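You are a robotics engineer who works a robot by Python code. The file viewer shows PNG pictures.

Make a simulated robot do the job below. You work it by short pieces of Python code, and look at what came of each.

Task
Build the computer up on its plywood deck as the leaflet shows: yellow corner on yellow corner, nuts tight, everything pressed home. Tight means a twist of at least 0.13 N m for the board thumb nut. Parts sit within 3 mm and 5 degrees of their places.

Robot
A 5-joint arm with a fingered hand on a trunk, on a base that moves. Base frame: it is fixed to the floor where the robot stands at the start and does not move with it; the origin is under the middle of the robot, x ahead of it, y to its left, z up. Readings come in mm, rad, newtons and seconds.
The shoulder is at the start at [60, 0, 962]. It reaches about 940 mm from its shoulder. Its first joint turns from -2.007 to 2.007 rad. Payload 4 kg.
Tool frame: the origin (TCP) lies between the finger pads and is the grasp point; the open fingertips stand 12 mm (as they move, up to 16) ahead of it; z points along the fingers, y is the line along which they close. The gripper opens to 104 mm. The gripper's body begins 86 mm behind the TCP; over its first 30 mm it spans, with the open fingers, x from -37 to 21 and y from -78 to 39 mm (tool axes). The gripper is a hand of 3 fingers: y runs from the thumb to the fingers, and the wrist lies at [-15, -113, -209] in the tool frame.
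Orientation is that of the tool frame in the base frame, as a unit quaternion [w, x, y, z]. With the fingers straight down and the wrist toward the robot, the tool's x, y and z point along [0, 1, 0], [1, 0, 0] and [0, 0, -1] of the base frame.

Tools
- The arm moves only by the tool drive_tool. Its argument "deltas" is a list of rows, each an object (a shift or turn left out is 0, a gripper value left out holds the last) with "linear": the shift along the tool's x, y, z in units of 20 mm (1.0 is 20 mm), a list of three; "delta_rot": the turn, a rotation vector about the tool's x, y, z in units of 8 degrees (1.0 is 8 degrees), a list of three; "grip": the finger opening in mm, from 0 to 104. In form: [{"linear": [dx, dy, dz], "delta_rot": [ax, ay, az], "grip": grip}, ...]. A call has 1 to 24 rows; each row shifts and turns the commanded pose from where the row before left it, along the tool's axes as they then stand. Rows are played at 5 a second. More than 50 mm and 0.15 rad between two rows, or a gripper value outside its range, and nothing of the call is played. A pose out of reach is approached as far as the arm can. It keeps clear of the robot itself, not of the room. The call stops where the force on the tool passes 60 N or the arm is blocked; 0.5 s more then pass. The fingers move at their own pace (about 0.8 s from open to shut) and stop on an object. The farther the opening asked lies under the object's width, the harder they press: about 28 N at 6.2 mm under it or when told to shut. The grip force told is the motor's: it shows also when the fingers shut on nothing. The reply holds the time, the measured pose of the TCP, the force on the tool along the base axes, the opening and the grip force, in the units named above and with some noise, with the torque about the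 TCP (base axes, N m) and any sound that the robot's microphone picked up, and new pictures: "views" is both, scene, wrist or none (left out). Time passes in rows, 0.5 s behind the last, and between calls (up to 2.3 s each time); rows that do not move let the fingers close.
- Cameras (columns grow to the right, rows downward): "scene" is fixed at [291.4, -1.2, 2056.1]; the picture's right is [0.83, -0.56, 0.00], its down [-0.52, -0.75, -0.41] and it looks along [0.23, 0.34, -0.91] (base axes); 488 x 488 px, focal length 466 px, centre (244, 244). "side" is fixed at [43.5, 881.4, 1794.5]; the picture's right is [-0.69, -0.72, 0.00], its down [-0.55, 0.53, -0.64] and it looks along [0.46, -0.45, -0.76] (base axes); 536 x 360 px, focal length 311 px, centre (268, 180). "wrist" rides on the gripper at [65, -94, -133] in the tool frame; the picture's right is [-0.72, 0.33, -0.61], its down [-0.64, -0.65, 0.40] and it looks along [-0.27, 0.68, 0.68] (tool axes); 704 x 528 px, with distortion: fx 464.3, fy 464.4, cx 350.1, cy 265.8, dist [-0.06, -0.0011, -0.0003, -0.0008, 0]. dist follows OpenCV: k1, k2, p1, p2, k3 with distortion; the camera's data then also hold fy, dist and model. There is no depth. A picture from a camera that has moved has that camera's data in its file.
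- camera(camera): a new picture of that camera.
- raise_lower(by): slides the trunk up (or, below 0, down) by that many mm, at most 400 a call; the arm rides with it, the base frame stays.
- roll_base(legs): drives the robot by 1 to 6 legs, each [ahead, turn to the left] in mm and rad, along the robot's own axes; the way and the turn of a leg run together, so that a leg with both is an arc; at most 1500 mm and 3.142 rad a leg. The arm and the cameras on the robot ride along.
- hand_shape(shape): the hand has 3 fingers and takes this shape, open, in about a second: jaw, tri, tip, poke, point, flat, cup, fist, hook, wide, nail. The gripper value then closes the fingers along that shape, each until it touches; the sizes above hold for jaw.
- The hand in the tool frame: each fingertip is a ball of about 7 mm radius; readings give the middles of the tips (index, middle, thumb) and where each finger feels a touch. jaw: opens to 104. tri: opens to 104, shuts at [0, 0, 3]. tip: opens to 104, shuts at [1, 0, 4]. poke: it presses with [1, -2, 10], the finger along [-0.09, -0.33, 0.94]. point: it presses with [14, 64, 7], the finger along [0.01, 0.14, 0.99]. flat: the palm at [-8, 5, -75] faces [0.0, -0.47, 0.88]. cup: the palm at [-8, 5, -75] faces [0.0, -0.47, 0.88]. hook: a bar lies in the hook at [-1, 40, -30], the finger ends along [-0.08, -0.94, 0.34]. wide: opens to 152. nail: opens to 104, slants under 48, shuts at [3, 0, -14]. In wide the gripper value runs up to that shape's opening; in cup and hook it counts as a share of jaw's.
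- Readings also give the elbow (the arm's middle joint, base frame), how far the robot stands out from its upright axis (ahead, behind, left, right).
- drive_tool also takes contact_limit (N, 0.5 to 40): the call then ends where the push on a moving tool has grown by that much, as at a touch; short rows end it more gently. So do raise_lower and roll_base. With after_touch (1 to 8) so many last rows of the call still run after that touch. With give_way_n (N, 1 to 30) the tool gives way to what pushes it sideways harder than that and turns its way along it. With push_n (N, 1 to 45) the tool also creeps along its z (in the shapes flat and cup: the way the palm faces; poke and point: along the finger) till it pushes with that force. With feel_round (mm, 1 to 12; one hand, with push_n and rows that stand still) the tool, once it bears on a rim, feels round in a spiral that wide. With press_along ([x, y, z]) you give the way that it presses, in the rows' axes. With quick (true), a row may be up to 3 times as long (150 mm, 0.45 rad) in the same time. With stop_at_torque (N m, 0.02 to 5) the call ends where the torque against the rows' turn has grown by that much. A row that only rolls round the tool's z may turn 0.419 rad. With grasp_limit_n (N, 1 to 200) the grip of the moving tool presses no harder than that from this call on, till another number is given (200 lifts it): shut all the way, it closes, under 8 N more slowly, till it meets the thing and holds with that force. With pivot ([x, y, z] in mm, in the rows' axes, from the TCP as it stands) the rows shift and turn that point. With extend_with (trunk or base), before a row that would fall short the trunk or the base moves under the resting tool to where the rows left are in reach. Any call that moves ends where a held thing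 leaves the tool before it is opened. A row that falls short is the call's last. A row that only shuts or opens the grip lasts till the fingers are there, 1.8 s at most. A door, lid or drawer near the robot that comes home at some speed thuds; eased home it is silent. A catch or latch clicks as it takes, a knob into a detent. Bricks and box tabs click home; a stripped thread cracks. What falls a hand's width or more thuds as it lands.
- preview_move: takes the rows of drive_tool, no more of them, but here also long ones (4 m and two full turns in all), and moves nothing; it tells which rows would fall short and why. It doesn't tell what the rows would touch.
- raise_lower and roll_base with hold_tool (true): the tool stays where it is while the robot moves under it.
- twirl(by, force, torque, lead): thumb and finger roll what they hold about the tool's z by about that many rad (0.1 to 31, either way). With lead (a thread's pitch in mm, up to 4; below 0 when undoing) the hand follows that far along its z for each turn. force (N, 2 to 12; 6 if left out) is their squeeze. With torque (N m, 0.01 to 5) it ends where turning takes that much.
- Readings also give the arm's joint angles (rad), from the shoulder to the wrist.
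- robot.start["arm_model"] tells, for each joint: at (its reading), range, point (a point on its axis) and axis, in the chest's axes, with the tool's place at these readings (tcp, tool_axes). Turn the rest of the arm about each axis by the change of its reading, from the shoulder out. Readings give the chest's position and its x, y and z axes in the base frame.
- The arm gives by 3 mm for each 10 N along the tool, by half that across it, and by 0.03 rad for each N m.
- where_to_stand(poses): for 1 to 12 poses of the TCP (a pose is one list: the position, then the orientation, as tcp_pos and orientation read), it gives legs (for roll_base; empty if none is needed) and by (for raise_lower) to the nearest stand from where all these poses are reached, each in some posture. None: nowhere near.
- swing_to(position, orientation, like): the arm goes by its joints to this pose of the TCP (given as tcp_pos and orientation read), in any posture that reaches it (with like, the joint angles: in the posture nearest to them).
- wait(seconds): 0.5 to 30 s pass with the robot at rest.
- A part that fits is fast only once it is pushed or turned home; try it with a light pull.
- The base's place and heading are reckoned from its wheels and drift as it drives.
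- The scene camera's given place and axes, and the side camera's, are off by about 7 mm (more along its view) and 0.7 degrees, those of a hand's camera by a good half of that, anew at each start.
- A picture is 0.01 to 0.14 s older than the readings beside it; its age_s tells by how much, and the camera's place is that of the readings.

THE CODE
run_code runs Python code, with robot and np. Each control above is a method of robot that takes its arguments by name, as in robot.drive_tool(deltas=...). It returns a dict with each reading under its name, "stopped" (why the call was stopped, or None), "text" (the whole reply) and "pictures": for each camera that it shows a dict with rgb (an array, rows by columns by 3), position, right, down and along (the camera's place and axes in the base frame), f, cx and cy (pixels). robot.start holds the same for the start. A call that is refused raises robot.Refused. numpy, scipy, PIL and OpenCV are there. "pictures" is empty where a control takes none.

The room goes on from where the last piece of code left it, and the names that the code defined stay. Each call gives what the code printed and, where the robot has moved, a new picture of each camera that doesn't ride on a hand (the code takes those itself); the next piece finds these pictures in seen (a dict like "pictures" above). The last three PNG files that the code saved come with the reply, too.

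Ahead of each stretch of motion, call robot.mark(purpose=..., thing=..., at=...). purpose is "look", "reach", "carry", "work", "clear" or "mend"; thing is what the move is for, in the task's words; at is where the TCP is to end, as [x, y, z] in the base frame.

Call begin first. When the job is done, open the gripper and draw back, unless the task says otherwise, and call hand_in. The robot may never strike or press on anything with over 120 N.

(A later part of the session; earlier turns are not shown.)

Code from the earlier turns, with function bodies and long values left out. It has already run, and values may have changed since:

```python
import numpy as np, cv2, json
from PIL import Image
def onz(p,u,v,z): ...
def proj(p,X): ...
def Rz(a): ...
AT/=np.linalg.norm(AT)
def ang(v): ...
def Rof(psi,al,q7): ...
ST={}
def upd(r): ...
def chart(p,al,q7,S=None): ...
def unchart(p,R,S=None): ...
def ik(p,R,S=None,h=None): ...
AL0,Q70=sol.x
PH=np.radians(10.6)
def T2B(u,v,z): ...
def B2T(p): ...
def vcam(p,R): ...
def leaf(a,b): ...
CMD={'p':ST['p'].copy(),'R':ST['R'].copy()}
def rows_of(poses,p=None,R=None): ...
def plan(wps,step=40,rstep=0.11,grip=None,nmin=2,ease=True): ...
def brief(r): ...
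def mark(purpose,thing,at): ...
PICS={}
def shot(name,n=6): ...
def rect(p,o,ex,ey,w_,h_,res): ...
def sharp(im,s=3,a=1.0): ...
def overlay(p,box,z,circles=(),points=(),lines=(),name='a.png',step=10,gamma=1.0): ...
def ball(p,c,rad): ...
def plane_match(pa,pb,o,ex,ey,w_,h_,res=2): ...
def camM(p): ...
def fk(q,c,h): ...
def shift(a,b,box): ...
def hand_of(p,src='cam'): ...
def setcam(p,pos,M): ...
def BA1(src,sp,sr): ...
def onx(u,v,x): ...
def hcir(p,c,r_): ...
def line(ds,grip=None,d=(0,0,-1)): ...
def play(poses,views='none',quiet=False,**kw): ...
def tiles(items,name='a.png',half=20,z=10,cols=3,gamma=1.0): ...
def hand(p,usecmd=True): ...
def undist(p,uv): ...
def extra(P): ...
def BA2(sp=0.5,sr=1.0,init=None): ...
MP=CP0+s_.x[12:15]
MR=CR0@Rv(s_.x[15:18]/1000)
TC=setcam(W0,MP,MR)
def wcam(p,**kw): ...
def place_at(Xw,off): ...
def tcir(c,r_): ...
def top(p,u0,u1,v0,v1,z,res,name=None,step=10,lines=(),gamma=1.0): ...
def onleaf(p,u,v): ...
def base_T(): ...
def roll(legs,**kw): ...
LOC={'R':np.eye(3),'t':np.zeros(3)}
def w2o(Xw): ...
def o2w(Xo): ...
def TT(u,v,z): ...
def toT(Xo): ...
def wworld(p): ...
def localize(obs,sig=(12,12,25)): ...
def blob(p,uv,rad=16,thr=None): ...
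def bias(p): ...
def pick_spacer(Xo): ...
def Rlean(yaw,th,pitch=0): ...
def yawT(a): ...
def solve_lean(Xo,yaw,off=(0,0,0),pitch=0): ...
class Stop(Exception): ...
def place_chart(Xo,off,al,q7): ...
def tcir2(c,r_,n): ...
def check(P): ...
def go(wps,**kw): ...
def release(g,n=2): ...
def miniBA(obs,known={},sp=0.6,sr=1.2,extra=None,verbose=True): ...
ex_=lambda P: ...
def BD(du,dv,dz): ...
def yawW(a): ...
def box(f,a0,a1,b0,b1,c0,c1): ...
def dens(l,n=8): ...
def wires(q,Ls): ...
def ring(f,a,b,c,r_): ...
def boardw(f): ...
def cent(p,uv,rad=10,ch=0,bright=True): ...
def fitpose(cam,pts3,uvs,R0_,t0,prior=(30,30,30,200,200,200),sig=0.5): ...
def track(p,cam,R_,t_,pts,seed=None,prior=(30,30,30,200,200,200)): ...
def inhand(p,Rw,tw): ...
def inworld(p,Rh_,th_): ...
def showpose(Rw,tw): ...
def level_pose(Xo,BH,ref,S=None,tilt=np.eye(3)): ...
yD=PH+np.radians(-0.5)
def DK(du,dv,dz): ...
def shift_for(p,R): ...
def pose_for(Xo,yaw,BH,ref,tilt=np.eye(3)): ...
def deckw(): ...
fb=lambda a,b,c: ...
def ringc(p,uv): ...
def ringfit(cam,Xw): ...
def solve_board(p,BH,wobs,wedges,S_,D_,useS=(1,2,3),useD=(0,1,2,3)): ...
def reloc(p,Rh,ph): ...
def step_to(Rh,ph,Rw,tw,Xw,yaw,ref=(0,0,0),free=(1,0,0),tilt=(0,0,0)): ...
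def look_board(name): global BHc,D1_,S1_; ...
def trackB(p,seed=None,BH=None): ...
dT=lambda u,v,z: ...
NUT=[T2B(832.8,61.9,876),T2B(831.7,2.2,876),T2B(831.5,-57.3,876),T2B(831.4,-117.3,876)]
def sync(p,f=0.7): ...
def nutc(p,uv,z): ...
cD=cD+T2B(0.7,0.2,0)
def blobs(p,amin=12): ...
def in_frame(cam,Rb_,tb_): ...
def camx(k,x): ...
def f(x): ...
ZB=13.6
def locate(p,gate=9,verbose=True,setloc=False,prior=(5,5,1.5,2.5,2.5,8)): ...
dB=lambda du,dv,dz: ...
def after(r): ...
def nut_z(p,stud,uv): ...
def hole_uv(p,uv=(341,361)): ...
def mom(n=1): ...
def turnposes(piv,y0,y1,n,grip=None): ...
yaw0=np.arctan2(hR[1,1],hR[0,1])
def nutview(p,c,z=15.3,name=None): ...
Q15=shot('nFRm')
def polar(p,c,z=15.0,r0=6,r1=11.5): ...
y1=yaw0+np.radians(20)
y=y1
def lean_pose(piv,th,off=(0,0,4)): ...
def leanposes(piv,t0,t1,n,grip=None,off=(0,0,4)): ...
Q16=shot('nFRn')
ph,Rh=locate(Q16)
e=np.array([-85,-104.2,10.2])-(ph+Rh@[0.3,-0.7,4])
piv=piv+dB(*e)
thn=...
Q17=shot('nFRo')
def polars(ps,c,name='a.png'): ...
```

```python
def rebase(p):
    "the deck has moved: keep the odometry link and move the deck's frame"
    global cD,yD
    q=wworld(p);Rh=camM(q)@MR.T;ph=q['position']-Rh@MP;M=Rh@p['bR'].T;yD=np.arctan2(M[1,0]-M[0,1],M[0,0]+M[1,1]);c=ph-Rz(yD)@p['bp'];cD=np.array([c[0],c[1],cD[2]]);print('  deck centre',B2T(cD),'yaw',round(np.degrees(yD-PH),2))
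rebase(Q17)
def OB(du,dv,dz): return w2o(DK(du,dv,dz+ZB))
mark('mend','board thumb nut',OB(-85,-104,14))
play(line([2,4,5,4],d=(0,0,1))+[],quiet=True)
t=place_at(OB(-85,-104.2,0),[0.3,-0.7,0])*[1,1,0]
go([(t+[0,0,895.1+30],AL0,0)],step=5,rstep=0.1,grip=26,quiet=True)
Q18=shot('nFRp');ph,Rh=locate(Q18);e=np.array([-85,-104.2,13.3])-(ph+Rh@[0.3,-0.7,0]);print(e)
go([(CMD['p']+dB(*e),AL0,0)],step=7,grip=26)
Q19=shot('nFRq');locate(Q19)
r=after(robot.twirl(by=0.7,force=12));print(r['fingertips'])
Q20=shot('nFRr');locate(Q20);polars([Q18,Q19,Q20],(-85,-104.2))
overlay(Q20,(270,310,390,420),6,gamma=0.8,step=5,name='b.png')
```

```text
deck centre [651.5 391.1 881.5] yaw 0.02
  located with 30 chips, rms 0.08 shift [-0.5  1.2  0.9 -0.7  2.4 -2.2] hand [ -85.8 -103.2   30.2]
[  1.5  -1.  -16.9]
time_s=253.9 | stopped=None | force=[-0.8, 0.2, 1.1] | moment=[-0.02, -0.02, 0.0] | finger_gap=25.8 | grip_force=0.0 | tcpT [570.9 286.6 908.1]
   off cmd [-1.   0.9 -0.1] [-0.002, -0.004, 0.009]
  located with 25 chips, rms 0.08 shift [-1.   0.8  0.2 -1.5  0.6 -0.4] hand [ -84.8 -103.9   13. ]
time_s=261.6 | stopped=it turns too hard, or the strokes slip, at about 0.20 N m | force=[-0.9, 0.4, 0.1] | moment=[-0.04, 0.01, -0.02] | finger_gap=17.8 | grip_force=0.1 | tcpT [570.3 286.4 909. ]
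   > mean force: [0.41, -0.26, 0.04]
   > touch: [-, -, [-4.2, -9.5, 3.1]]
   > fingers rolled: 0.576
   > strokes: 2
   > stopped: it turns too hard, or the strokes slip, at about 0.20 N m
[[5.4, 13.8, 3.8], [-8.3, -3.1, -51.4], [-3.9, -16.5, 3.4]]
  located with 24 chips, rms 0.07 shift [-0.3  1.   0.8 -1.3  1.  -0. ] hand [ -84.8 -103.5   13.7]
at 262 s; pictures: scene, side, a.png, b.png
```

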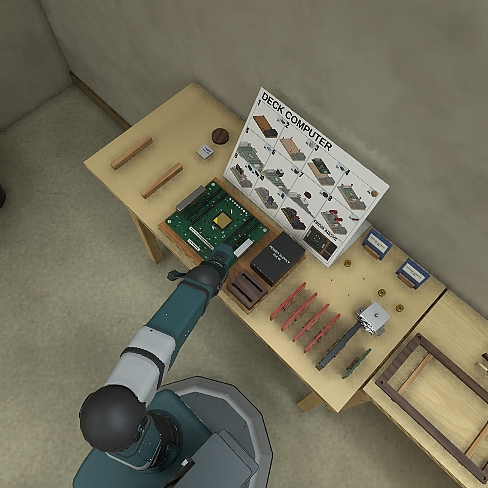

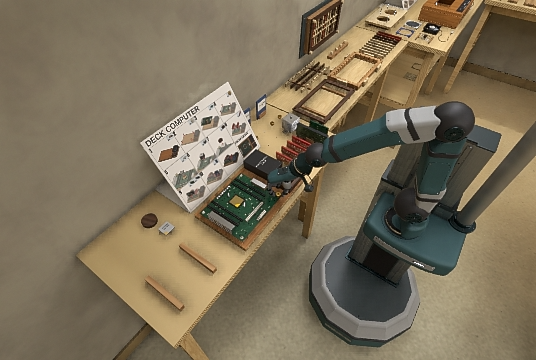

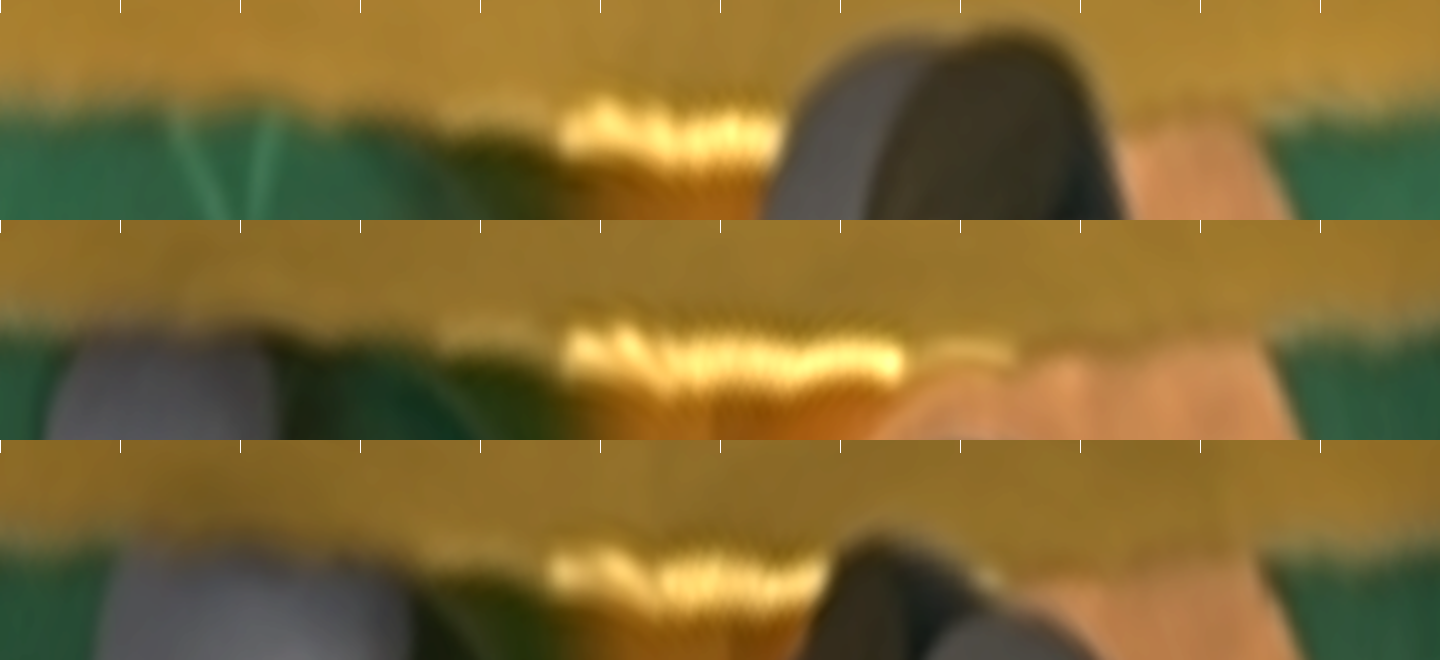

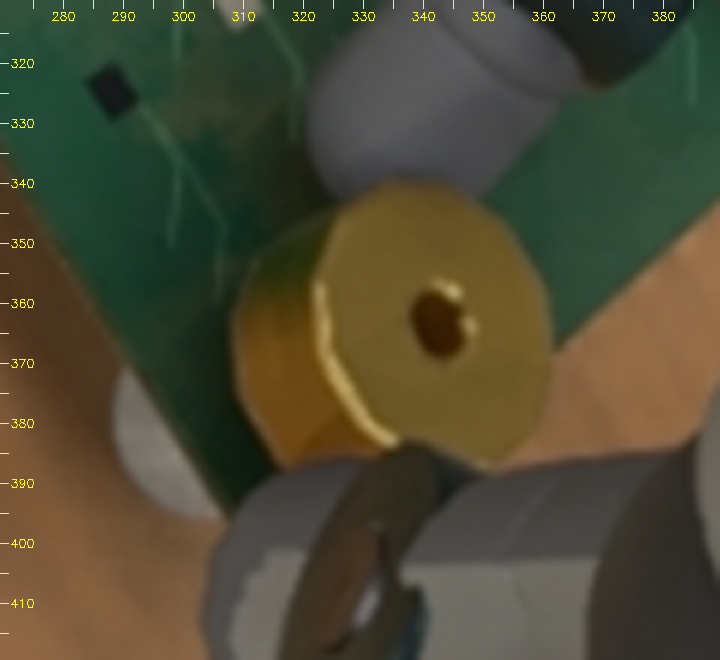

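```python
def resync():
    "after a call that set its own command"
    p=shot('tmp',1);hp,hR=hand(p,usecmd=False);CMD['p'],CMD['R']=hp,hR
def newshot(name,n=6):
    p=shot(name,n);p['LOC']=(LOC['R'].copy(),LOC['t'].copy());return p
def fetch_nut(i,tag,via):
    mark('reach','board thumb nut',w2o(NUT[i]));n0=toT(w2o(NUT[i]));t0=toT(CMD['p'])
    go([(TT(t0[0],t0[1],935),AL0,0)]+[(TT(*v),AL0,0) for v in via]+[(TT(n0[0]-1,n0[1],925),AL0,0)],step=45,grip=27)
    p=newshot(tag+'a');print(' bias',bias(p));sync(p,0.7);q=wcam(p,usecmd=False)
    uv=cent(p,proj(q,w2o(NUT[i]-[0,0,1.5])),11,ch=1,bright=False);n=onz(q,*uv,874.5);print(' nut',toT(n),np.round(uv,1))
    return p,n
def pinch_nut(n,tag):
    t=place_at(n,[0.3,-0.3,0])*[1,1,0]
    go([(t+[0,0,898],AL0,0),(t+[0,0,874],AL0,0)],step=16,grip=27,quiet=True)
    p=newshot(tag+'b');zp=hand(p,usecmd=False)[0][2];o_=onz(TC,*hole_uv(p),zp-874.5);print(' in tool',o_,'z',zp)
    assert np.abs(o_[:2]).max()<2.2
    r=play([(CMD['p'].copy(),CMD['R'],0)]*3,grasp_limit_n=8);return zp
def carry_nut(st,zp,tag,via):
    tgt=place_at(OB(*st,16),[0,0,zp-860]);mark('carry','board thumb nut',tgt-[0,0,16]);t0=toT(CMD['p'])
    go([(TT(t0[0],t0[1],915),AL0,0)]+[(TT(*v),AL0,0) for v in via]+[(tgt+[0,0,14],AL0,0),(tgt,AL0,0)],step=40)
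    p=newshot(tag+'c');ph,Rh=locate(p);uv=hole_uv(p);o_=onz(TC,*uv,zp-874.5);e=np.array([*st,0])-(ph+Rh@(o_*[1,1,0]+[0,0,14]));print(' in tool',o_,'to go',e)
    overlay(p,(260,320,380,410),7,lines=[hcir(p['bcam'],[*st,7.8],2),hcir(p['bcam'],[*st,0],5.5),tcir(o_-[0,0,0.6],9)],gamma=0.8,step=5,name=tag+'c.png')
    return p,e
mark('clear','board thumb nut',CMD['p']+[0,0,30]);resync();release(27,1)
p,n=fetch_nut(2,'n2',[(640,200,975),(800,-30,985)])
overlay(p,(0,0,704,528),1.5,step=20,lines=[hcir(wcam(p),n,9)])
```

```text
time_s=265.2 | stopped=None | force=[-0.5, 0.8, -0.4] | moment=[-0.01, -0.01, 0.02] | finger_gap=27.2 | grip_force=0.2 | tcpT [830.2 -60.9 926.9]
   off cmd [-1.1 -2.3  1.9] [-0.004, 0.002, -0.001]
 bias [-1.8 -1.9  0.7]
 nut [832.1 -57.7 874.5] [272.4 381.8]
at 265 s; pictures: scene, side, a.png
```

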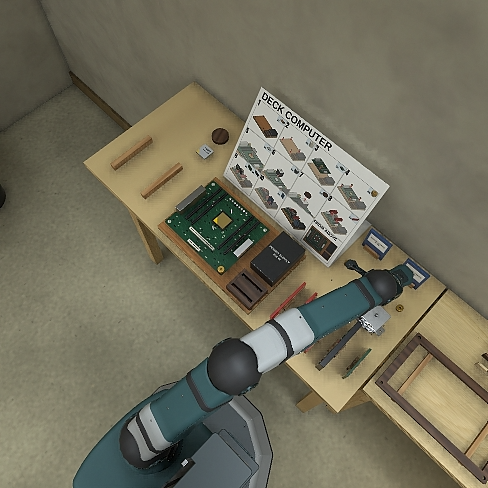

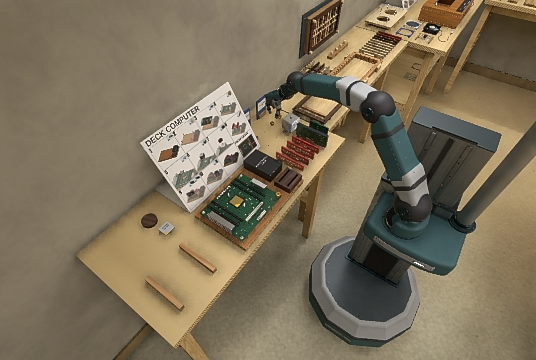

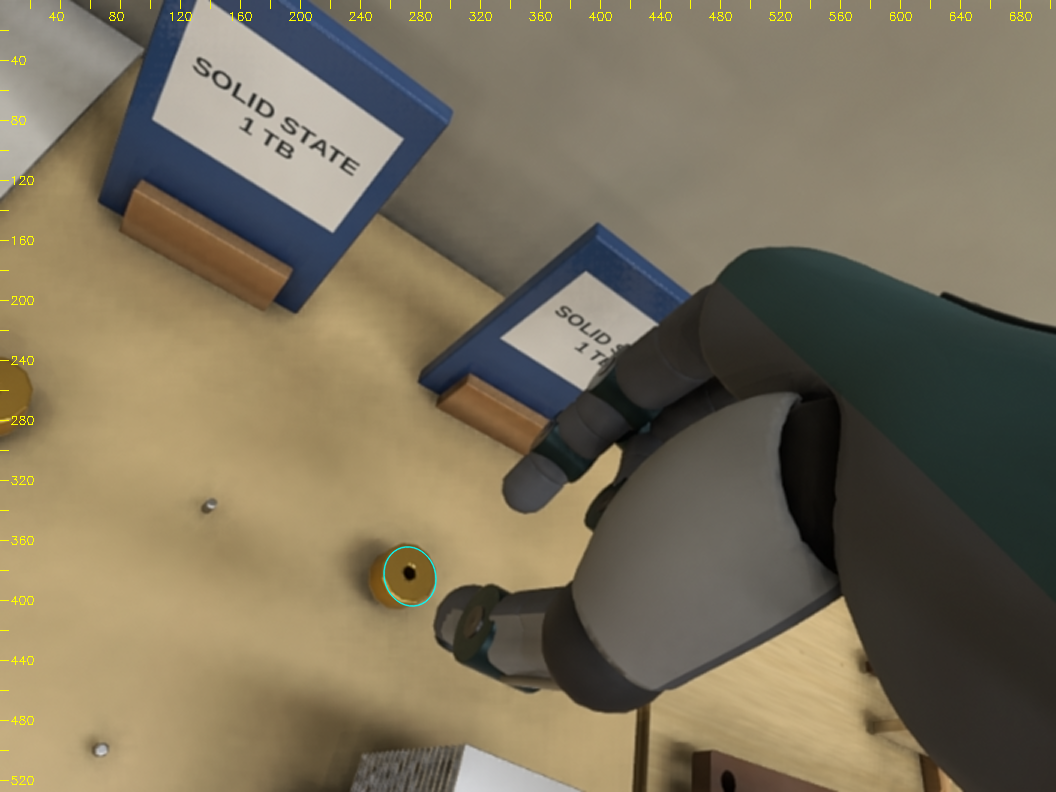

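```python
zp=pinch_nut(n,'n2')
p,e=carry_nut((85,104),zp,'n2',[(820,-45,960),(730,130,980),(720,400,970)])
```

```text
in tool [ 2.6 -0.3 -0.6] z 873.8571787555925
Traceback (most recent call last):
  File "code92", line 2, in <module>
    zp=pinch_nut(n,'n2')
  File "code91", line 17, in pinch_nut
    assert np.abs(o_[:2]).max()<2.2
           ^^^^^^^^^^^^^^^^^^^^^^^^
AssertionError
at 267 s; pictures: scene, side
```

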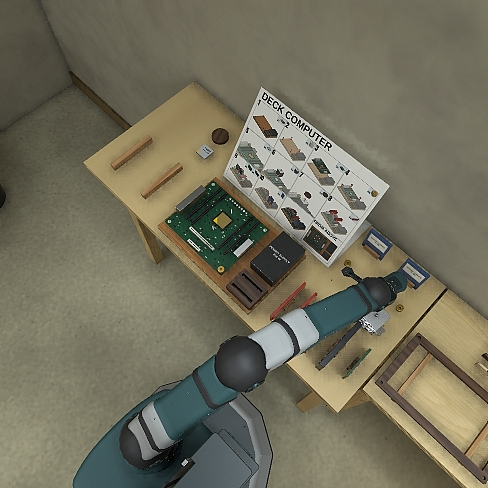

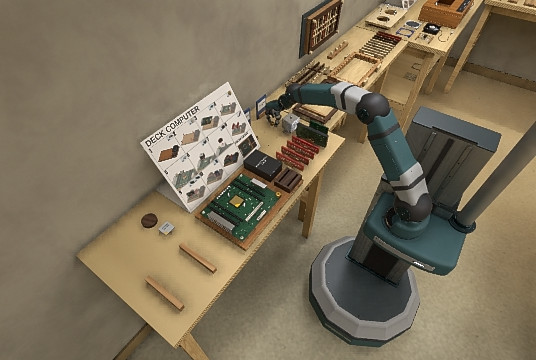

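```python
p=PICS['n2b'];print(bias(p),hole_uv(p));overlay(p,(280,300,400,430),5,name='b.png',gamma=0.8)
def centre_pinch(tag,o_,ztop=874.5):
    d=CMD['R']@np.array([o_[0]-0.3,0,0]);p1=CMD['p']+d
    play([(p1,CMD['R'],None)],quiet=True);p=newshot(tag+'b2');zp=hand(p,usecmd=False)[0][2];o_=onz(TC,*hole_uv(p),zp-ztop);print(' in tool',o_,'z',zp,bias(p));return o_,zp
o_,zp=centre_pinch('n2',[2.6,-0.3])
assert abs(o_[0])<1.8
r=play([(CMD['p'].copy(),CMD['R'],0)]*3,grasp_limit_n=8)
p,e=carry_nut((85,104),zp,'n2',[(820,-45,960),(730,130,980),(720,400,970)])
```

```text
[-0.2 -1.5 -0.1] (336.3193865499514, 357.0731381131027)
 in tool [-0.7  0.4 -0. ] z 874.4691955140261 [ 0.1 -2.4  0.5]
time_s=269.1 | stopped=None | force=[2.9, -0.6, 0.2] | moment=[0.0, -0.02, 0.02] | finger_gap=13.7 | grip_force=8.4 | tcpT [834.1 -59.3 875.1]
   > mean force: [1.25, -0.08, 0.09]
   > touch: [[0.9, 9.0, 4.3], -, [0.4, -9.2, 2.2]]
   off cmd [ 0.4 -1.9  1.1] [0.004, 0.001, -0.004]
time_s=273.4 | stopped=None | force=[0.2, 0.0, -0.6] | moment=[0.0, -0.03, 0.01] | finger_gap=13.7 | grip_force=8.2 | tcpT [743.6 493.6 927.2]
   > touch: [[1.2, 8.1, 4.5], -, [-0.2, -10.1, 3.1]]
   off cmd [3.3 0.3 1.6] [-0.002, 0.001, -0.003]
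  located with 2 chips, rms 0.01 shift [ 0.7  1.  -0.8  0.1  0.1  0.8] hand [ 87.4 104.8  29.7]
 in tool [-1.  -1.5 -0. ] to go [ -1.6   0.9 -15.7]
at 273 s; pictures: scene, side, b.png, n2c.png
```

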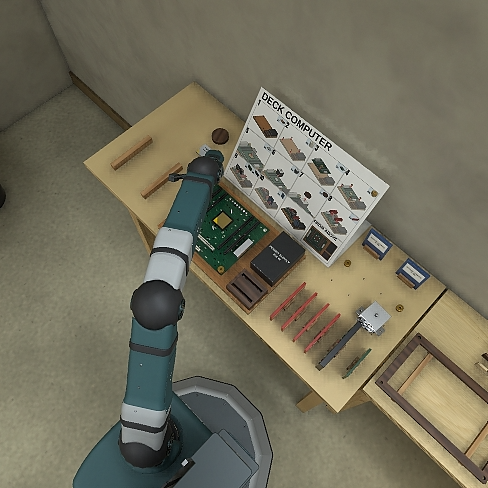

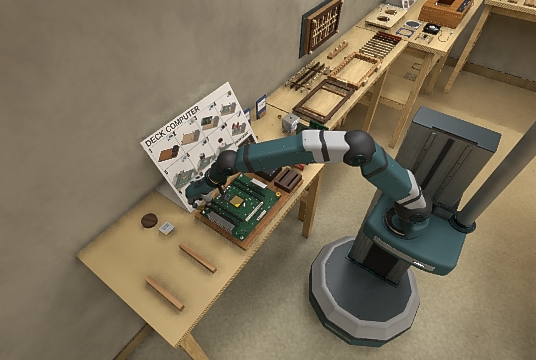

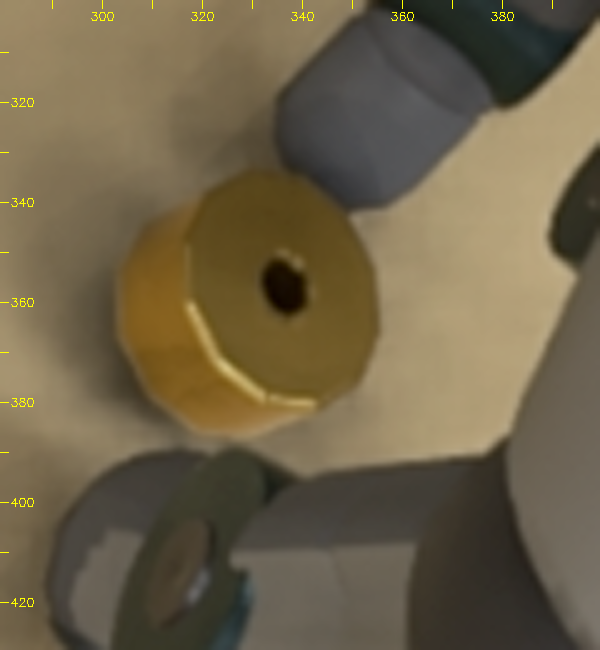

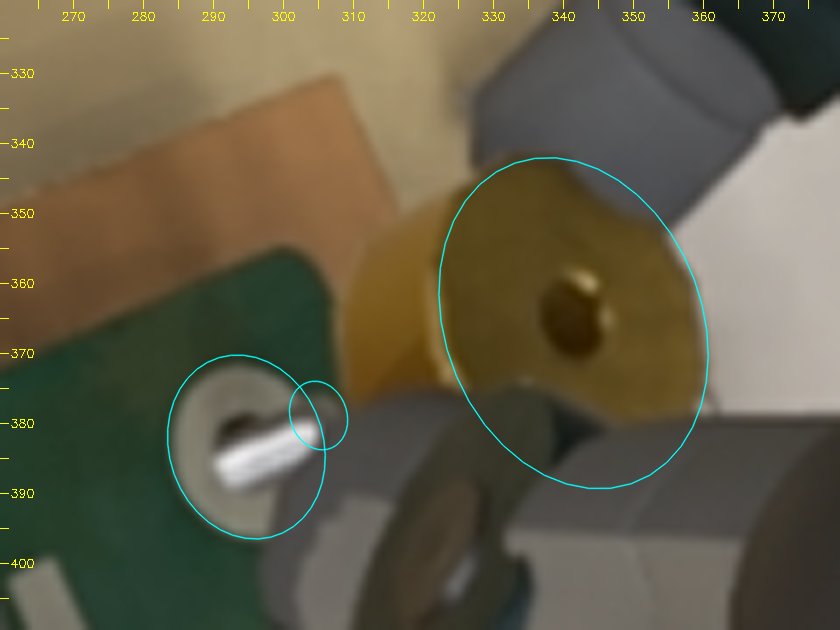

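```python
def seat_nut(st,zp,tag,e,ph):
    go([(CMD['p']+dB(e[0],e[1],26.5-ph[2]),AL0,0)],step=3,quiet=True)
    p=newshot(tag+'d');ph,Rh=locate(p);o_=onz(TC,*hole_uv(p),zp-874.5);e=np.array([*st,0])-(ph+Rh@(o_*[1,1,0]+[0,0,14]));print(' in tool',o_,'to go',e)
    k=0.8 if np.hypot(e[0],e[1])>0.5 else 0;p1=CMD['p']+dB(k*e[0],k*e[1],-0.5);P=[(p1.copy(),CMD['R'],None)]
    for s in [1,0.8,0.8,0.8,1,1.2,1.2,1,0.8,0.7,0.7,0.7,0.7,0.7]: p1=p1-[0,0,s];P.append((p1.copy(),CMD['R'],None))
    r=play(P,contact_limit=2.5)
    p=newshot(tag+'e');ph,Rh=locate(p);o_=onz(TC,*hole_uv(p),zp-874.5);print(' in tool',o_,'to go',np.array([*st,0])-(ph+Rh@(o_*[1,1,0]+[0,0,zp-860])))
    overlay(p,(260,320,380,410),7,lines=[hcir(p['bcam'],[*st,0],5.5),tcir(o_-[0,0,0.6],9)],gamma=0.8,step=5,name=tag+'e.png');return p
st=onz(p['bcam'],294.8,385,0)[:2];print(st);e[:2]+=st-[85,104]
p=seat_nut(st,zp,'n2',e,p['bp'])
```

```text
[ 84.6 103.4]
  located with 2 chips, rms 0.01 shift [-0.3  0.2  0.2 -0.1 -0.   2. ] hand [ 85.6 104.9  26.7]
 in tool [-1.1 -1.6 -0. ] to go [ -0.3   0.3 -12.7]
time_s=277.7 | stopped=stopped in row 15: the force on the tool changed by as much as was asked; the commanded pose now lies on the row's line, as far along as the tool got | force=[0.3, -1.0, 0.1] | moment=[-0.01, -0.01, -0.01] | finger_gap=14.1 | grip_force=8.2 | tcpT [742.3 494.7 912.1]
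   > touch: [[0.9, 7.1, 4.4], -, [0.0, -10.0, 2.1]]
   > stopped in row 15: the force on the tool changed by as much as was asked; the commanded pose now lies on the row's line, as far along as the tool got
   off cmd [3.8 1.2 0. ] [0.001, 0.002, -0.002]
  located with 1 chips, rms 0.0 shift [-0.4  0.5 -0.   0.   0.   0.1] hand [ 86.2 105.1  15.8]
 in tool [-1.1 -2.  -0. ] to go [-0.5  0.3 -1.4]
at 278 s; pictures: scene, side, n2e.png
```

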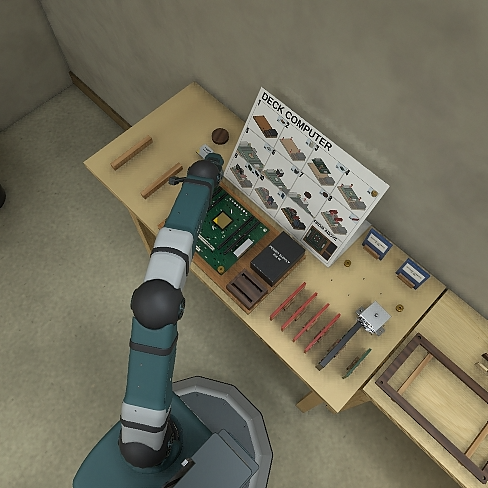

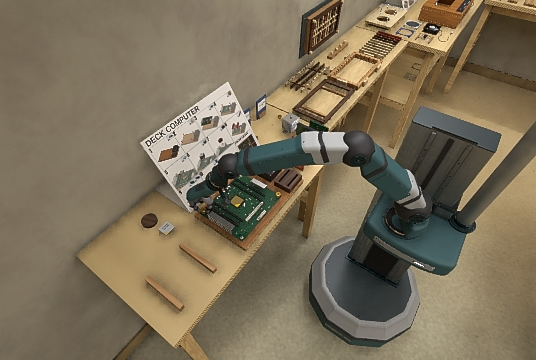

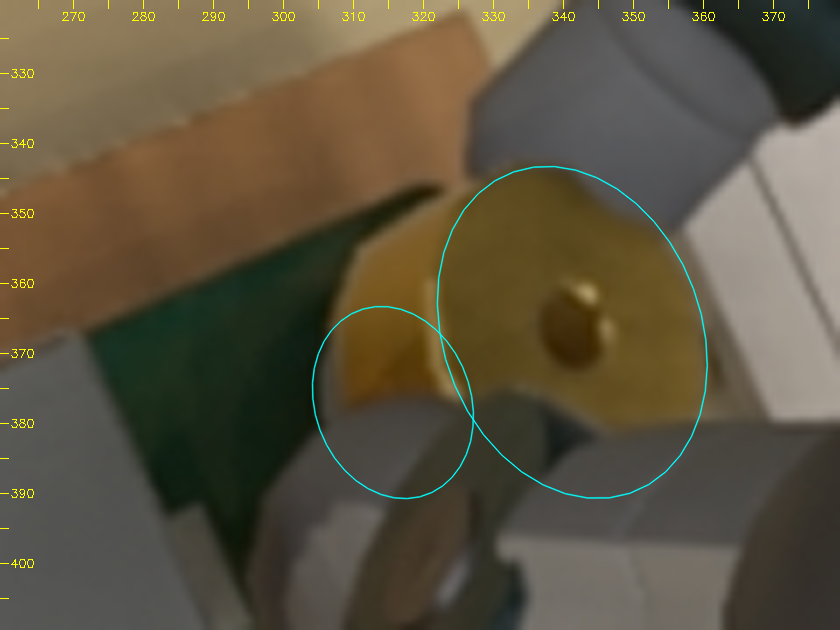

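```python
def run_nut(st,tag,o_):
    mark('work','board thumb nut',CMD['p']-[0,0,3])
    if np.hypot(o_[0]-0.2,o_[1]+0.5)>1: play([(CMD['p']+CMD['R']@np.array([o_[0]-0.2,o_[1]+0.5,0]),CMD['R'],None)],quiet=True)
    r=after(robot.twirl(by=18,force=7,lead=1.0))
    p=newshot(tag+'f');locate(p);print(' nut top',nut_z(p,st,hole_uv(p)),hole_uv(p));overlay(p,(270,310,390,420),5,gamma=0.8,step=5,name=tag+'f.png');return r,p
def tighten(st,tag,by=6):
    r=after(robot.twirl(by=by,force=12));print(r['fingertips'])
    p=newshot(tag+'g');locate(p);print(' nut top',nut_z(p,st,hole_uv(p)),hole_uv(p));overlay(p,(270,310,390,420),5,gamma=0.8,step=5,name=tag+'g.png');return r,p
r,p=run_nut(st,'n2',[-1.1,-2.0])
```

```text
time_s=325.9 | stopped=None | force=[-0.2, 0.0, 0.2] | moment=[-0.02, 0.03, 0.0] | finger_gap=23.7 | grip_force=0.0 | tcpT [741.7 493.7 911.5]
   > fingers rolled: 17.994
   > strokes: 24
  located with 1 chips, rms 0.0 shift [-1.7  2.1 -0.1  0.1  0.1  0.3] hand [ 84.4 105.6  15.4]
 nut top [ 84.7 104.8  15.2] (341.42944444444447, 362.72599616858236)
at 326 s; pictures: scene, side, n2f.png
```

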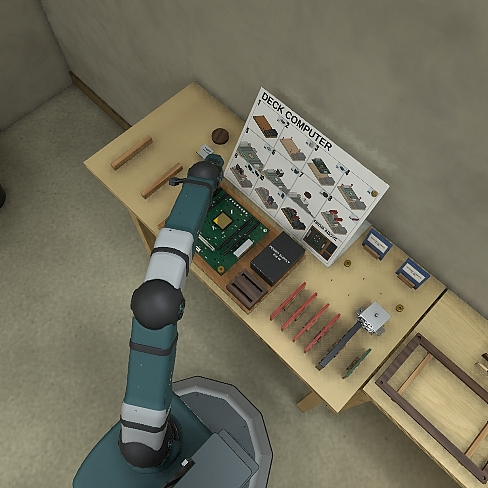

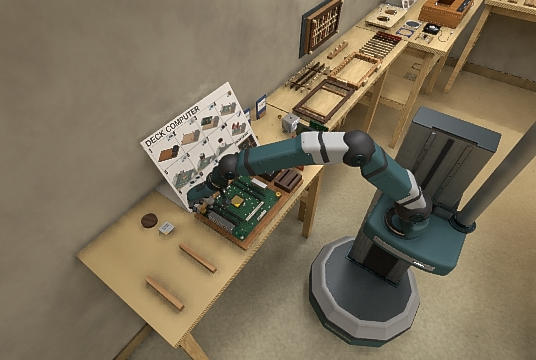

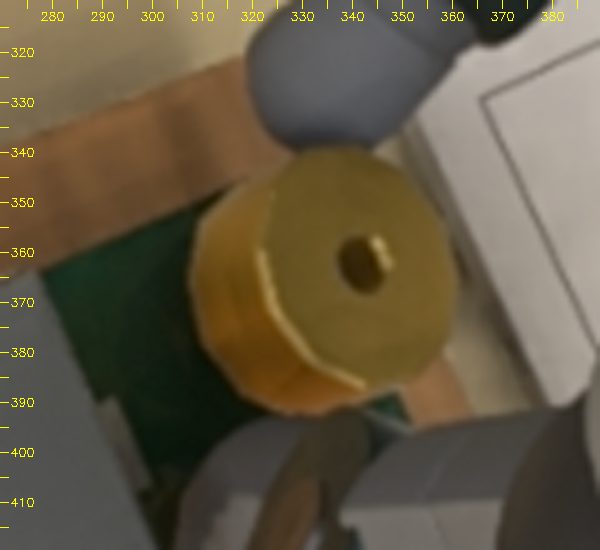

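```python
print(hand(p,usecmd=False)[0][2]-895.1,hand(PICS['n2e'],usecmd=False)[0][2]-895.1)
r,p=tighten(st,'n2')
```

```text
15.086044638215299 15.873738340835303
time_s=342.9 | stopped=it turns too hard, or the strokes slip, at about 0.10 N m | force=[0.7, -0.3, -0.3] | moment=[0.0, -0.05, 0.0] | finger_gap=21.0 | grip_force=0.1 | tcpT [741.8 493.4 911.2]
   > mean force: [-0.29, -0.99, -0.1]
   > fingers rolled: 5.079
   > strokes: 7
   > stopped: it turns too hard, or the strokes slip, at about 0.10 N m
[[-0.2, 17.7, 3.5], [-8.7, -2.7, -50.6], [0.8, -18.0, 3.1]]
  located with 1 chips, rms 0.0 shift [-1.5  2.  -0.1  0.1  0.1  0.3] hand [ 84.8 105.2  15.1]
 nut top [ 84.7 104.6  14.9] (340.42239419377404, 362.6034889821616)
at 343 s; pictures: scene, side, n2g.png
```

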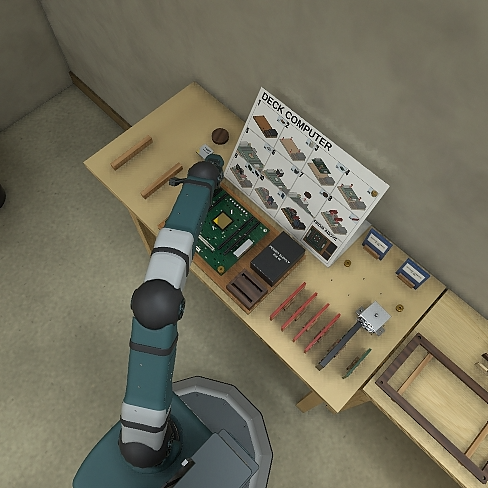

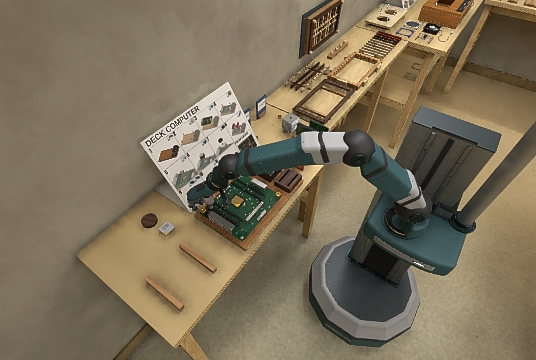

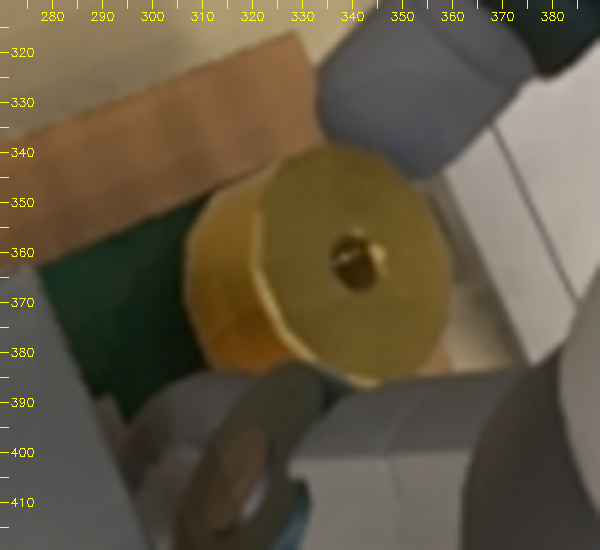

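```python
play(line([1.3]),quiet=True)
pprev=p
r,p=tighten(st,'n2',by=2)
polars([PICS['n2f'],pprev,p],(84.7,104.6))
```

```text
time_s=353.1 | stopped=it turns too hard, or the strokes slip, at about 0.14 N m | force=[0.2, -0.6, -0.7] | moment=[-0.04, 0.0, 0.01] | finger_gap=21.0 | grip_force=0.1 | tcpT [741.4 492.3 907.1]
   > mean force: [-0.04, -0.22, 0.22]
   > fingers rolled: 1.571
   > strokes: 3
   > stopped: it turns too hard, or the strokes slip, at about 0.14 N m
[[3.4, 15.6, 2.5], [-8.1, -3.1, -51.2], [-2.5, -16.5, 2.2]]
  located with 1 chips, rms 0.0 shift [-0.1  3.1 -0.   0.1  0.   0.5] hand [ 86.2 105.5  11.5]
 nut top [ 84.7 106.1  14.3] (341.58292004809135, 358.9209873760144)
at 353 s; pictures: scene, side, n2g.png, a.png
```

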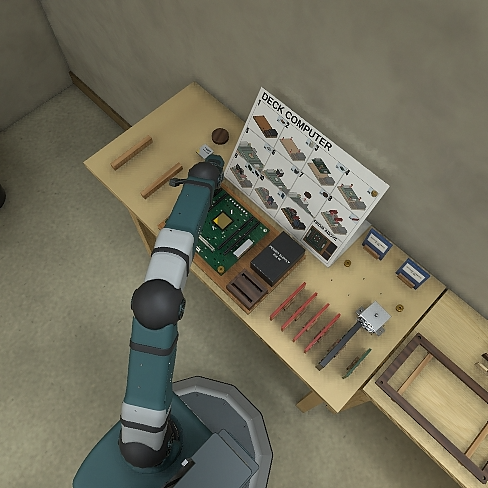

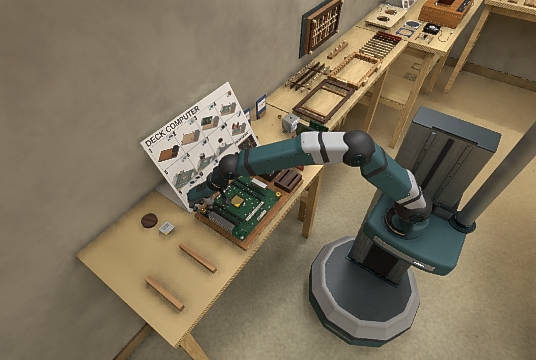

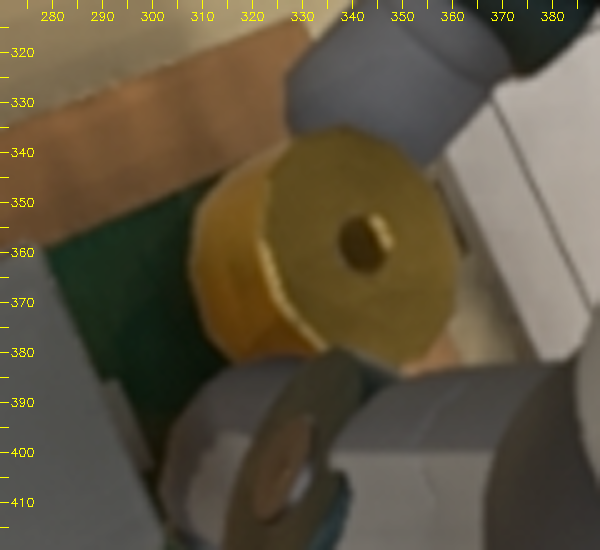

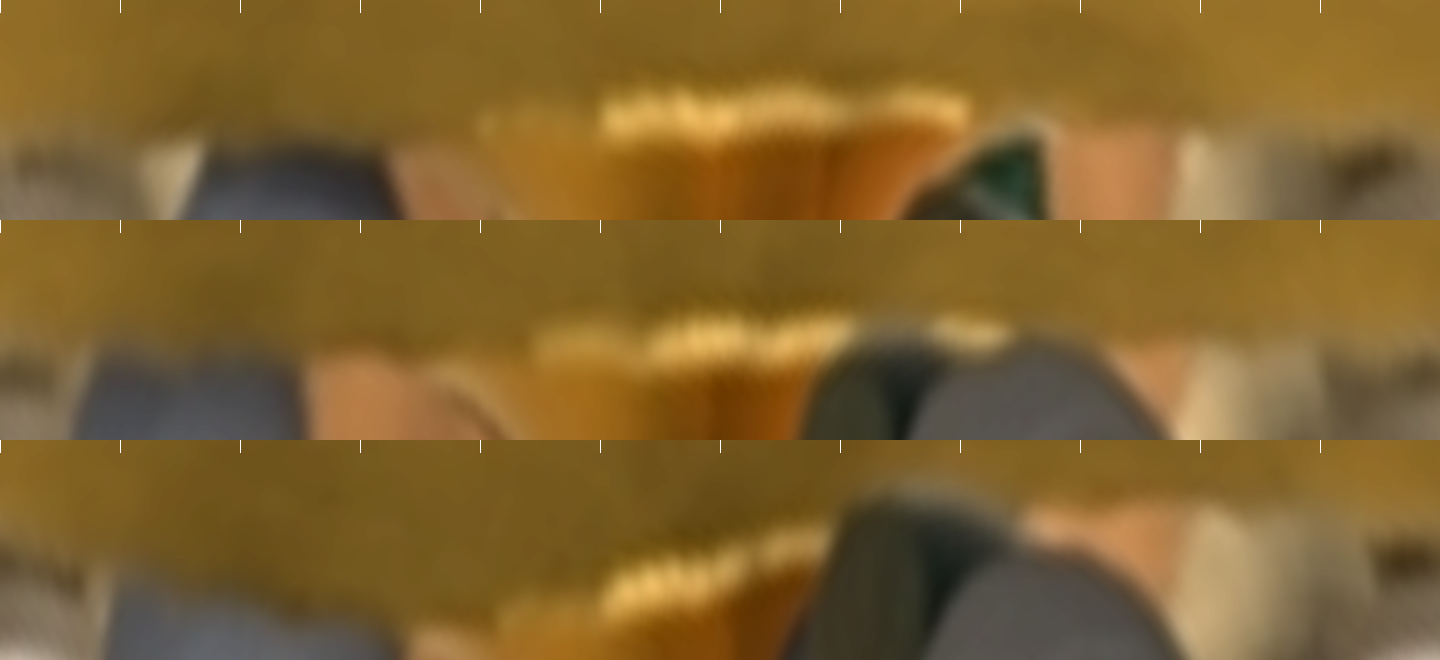

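```python
def polar_auto(p):
    "unrolled rim round the nut's hole, in the board's axes"
    q=in_frame(wworld(p),Rz(yD),DK(0,0,ZB));c=onz(q,*hole_uv(p),14.4);pp=dict(p);pp['bcam']=q;im=cv2.resize(np.clip(polar(pp,c[:2])*1.6,0,255).astype(np.uint8),None,fx=2,fy=2)
    for a in range(0,360,30): cv2.line(im,(a*4,0),(a*4,12),(255,255,255),1)
    return im
pprev=p
r,p=tighten(st,'n2',by=1.4)
Image.fromarray(np.vstack([polar_auto(pprev),polar_auto(p)])).save('a.png')
```

```text
time_s=361.9 | stopped=it turns too hard, or the strokes slip, at about 0.21 N m | force=[0.4, 0.9, 0.2] | moment=[-0.02, 0.02, 0.01] | finger_gap=19.7 | grip_force=0.0 | tcpT [741.4 492.4 907.2]
   > mean force: [-0.03, -0.35, 0.36]
   > fingers rolled: 1.222
   > strokes: 3
   > stopped: it turns too hard, or the strokes slip, at about 0.21 N m
[[7.1, 14.1, 3.6], [-9.5, -3.0, -50.8], [-5.1, -14.4, 3.5]]
  located with 1 chips, rms 0.0 shift [-0.   3.  -0.   0.1  0.   0.5] hand [ 86.3 105.5  11.6]
 nut top [ 84.7 106.   14.4] (341.4148256687707, 359.22467688608356)
at 362 s; pictures: scene, side, n2g.png, a.png
```

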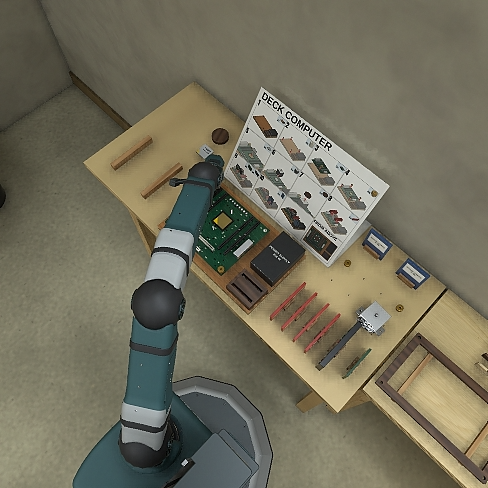

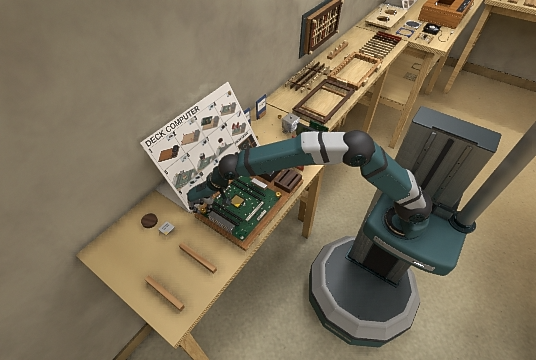

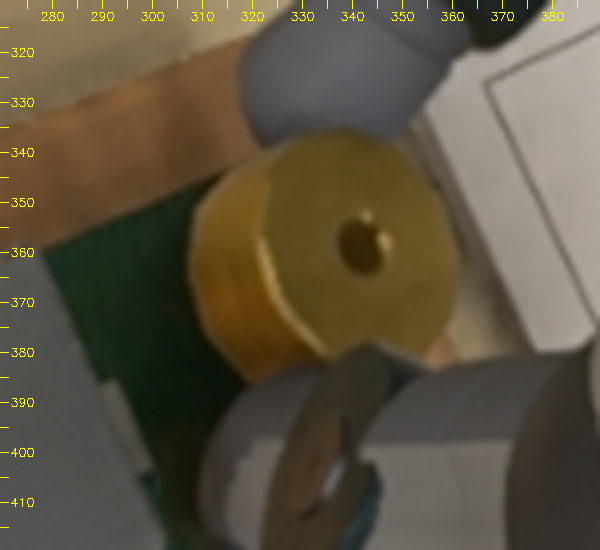

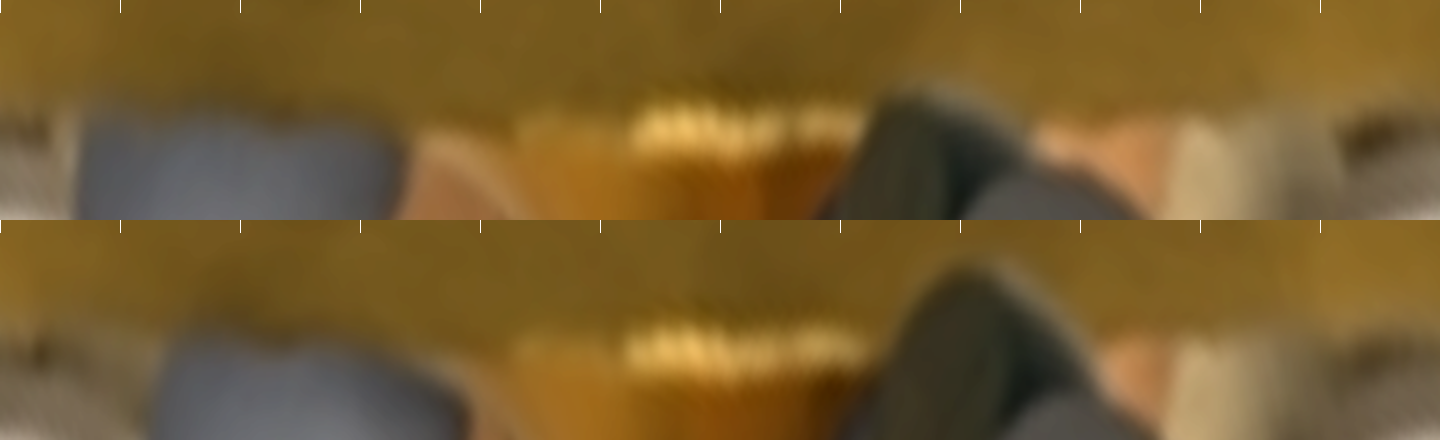

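```python
mark('clear','board thumb nut',CMD['p']+[0,0,30]);resync();release(27,1)
p,n=fetch_nut(3,'n3',[(715,400,975),(730,100,990),(822,-105,985)])
overlay(p,(0,0,704,528),1.5,step=20,lines=[hcir(wcam(p),n,9)])
```

```text
time_s=366.6 | stopped=None | force=[0.4, 0.0, 0.0] | moment=[-0.06, 0.01, 0.02] | finger_gap=27.5 | grip_force=0.0 | tcpT [ 831.5 -121.2  926.9]
   off cmd [ 0.6 -2.2  1.9] [-0.006, -0.002, 0.006]
 bias [-0.9 -2.4  1.1]
 nut [ 832.7 -118.1  874.5] [270.5 382.4]
at 367 s; pictures: scene, side, a.png
```

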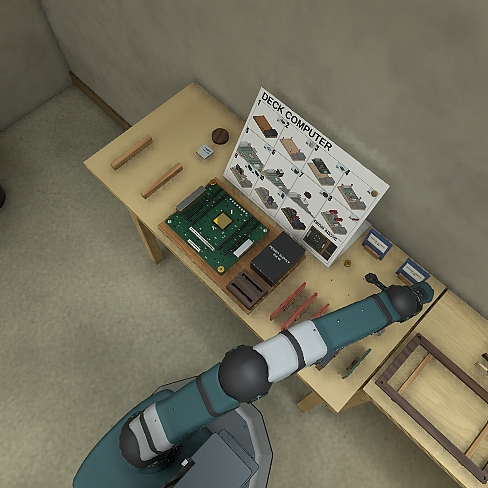

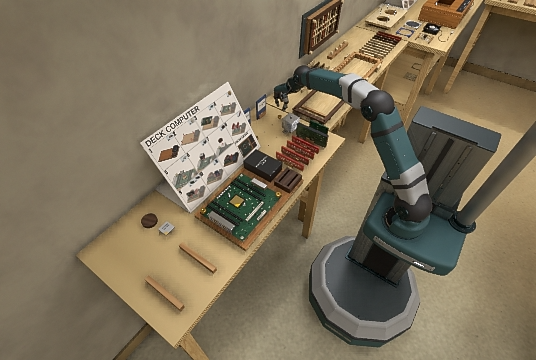

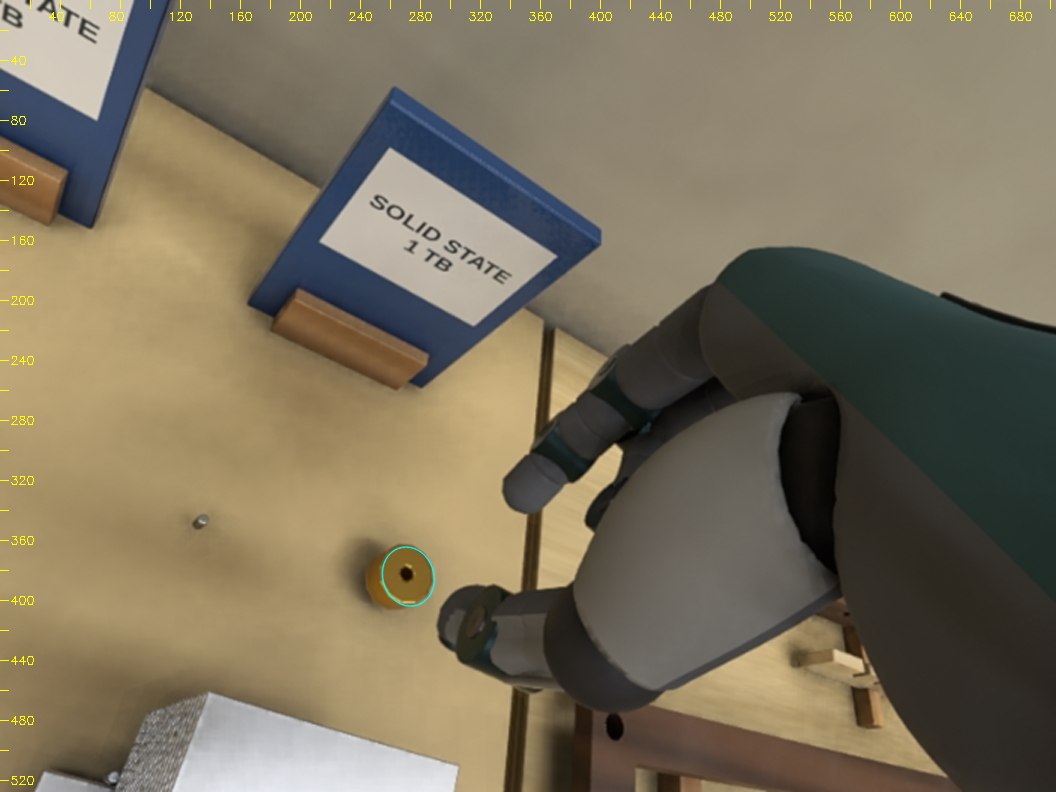

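```python
import inspect
print(toT(n),toT(CMD['p']))
try:
    zp=pinch_nut(n,'n3')
except AssertionError:
    print('not centred')
p=PICS['n3b'];overlay(p,(200,250,460,480),3,name='a.png',gamma=0.8)
p=newshot('n3b1');overlay(p,(0,0,704,528),1,name='b.png',step=50,gamma=0.8);print(ST['r']['fingertips'])
```

```text
[ 832.7 -118.1  874.5] [ 829.5 -118.8  925.8]
 in tool [ 0.9 -1.4 -0.2] z 874.3019703732242
time_s=369.5 | stopped=None | force=[-0.3, -1.0, 0.3] | moment=[-0.01, 0.02, 0.03] | finger_gap=14.5 | grip_force=8.3 | tcpT [ 834.8 -121.3  874.6]
   > mean force: [0.36, -0.06, 0.05]
   > touch: [[0.9, 8.1, 3.8], -, [0.1, -10.2, 1.8]]
   off cmd [ 1.3 -1.   0.6] [-0.004, -0.001, 0.006]
[[0.7, 11.8, 4.9], [-8.6, -3.6, -54.1], [0.3, -14.9, 2.4]]
at 370 s; pictures: scene, side, a.png, b.png
```

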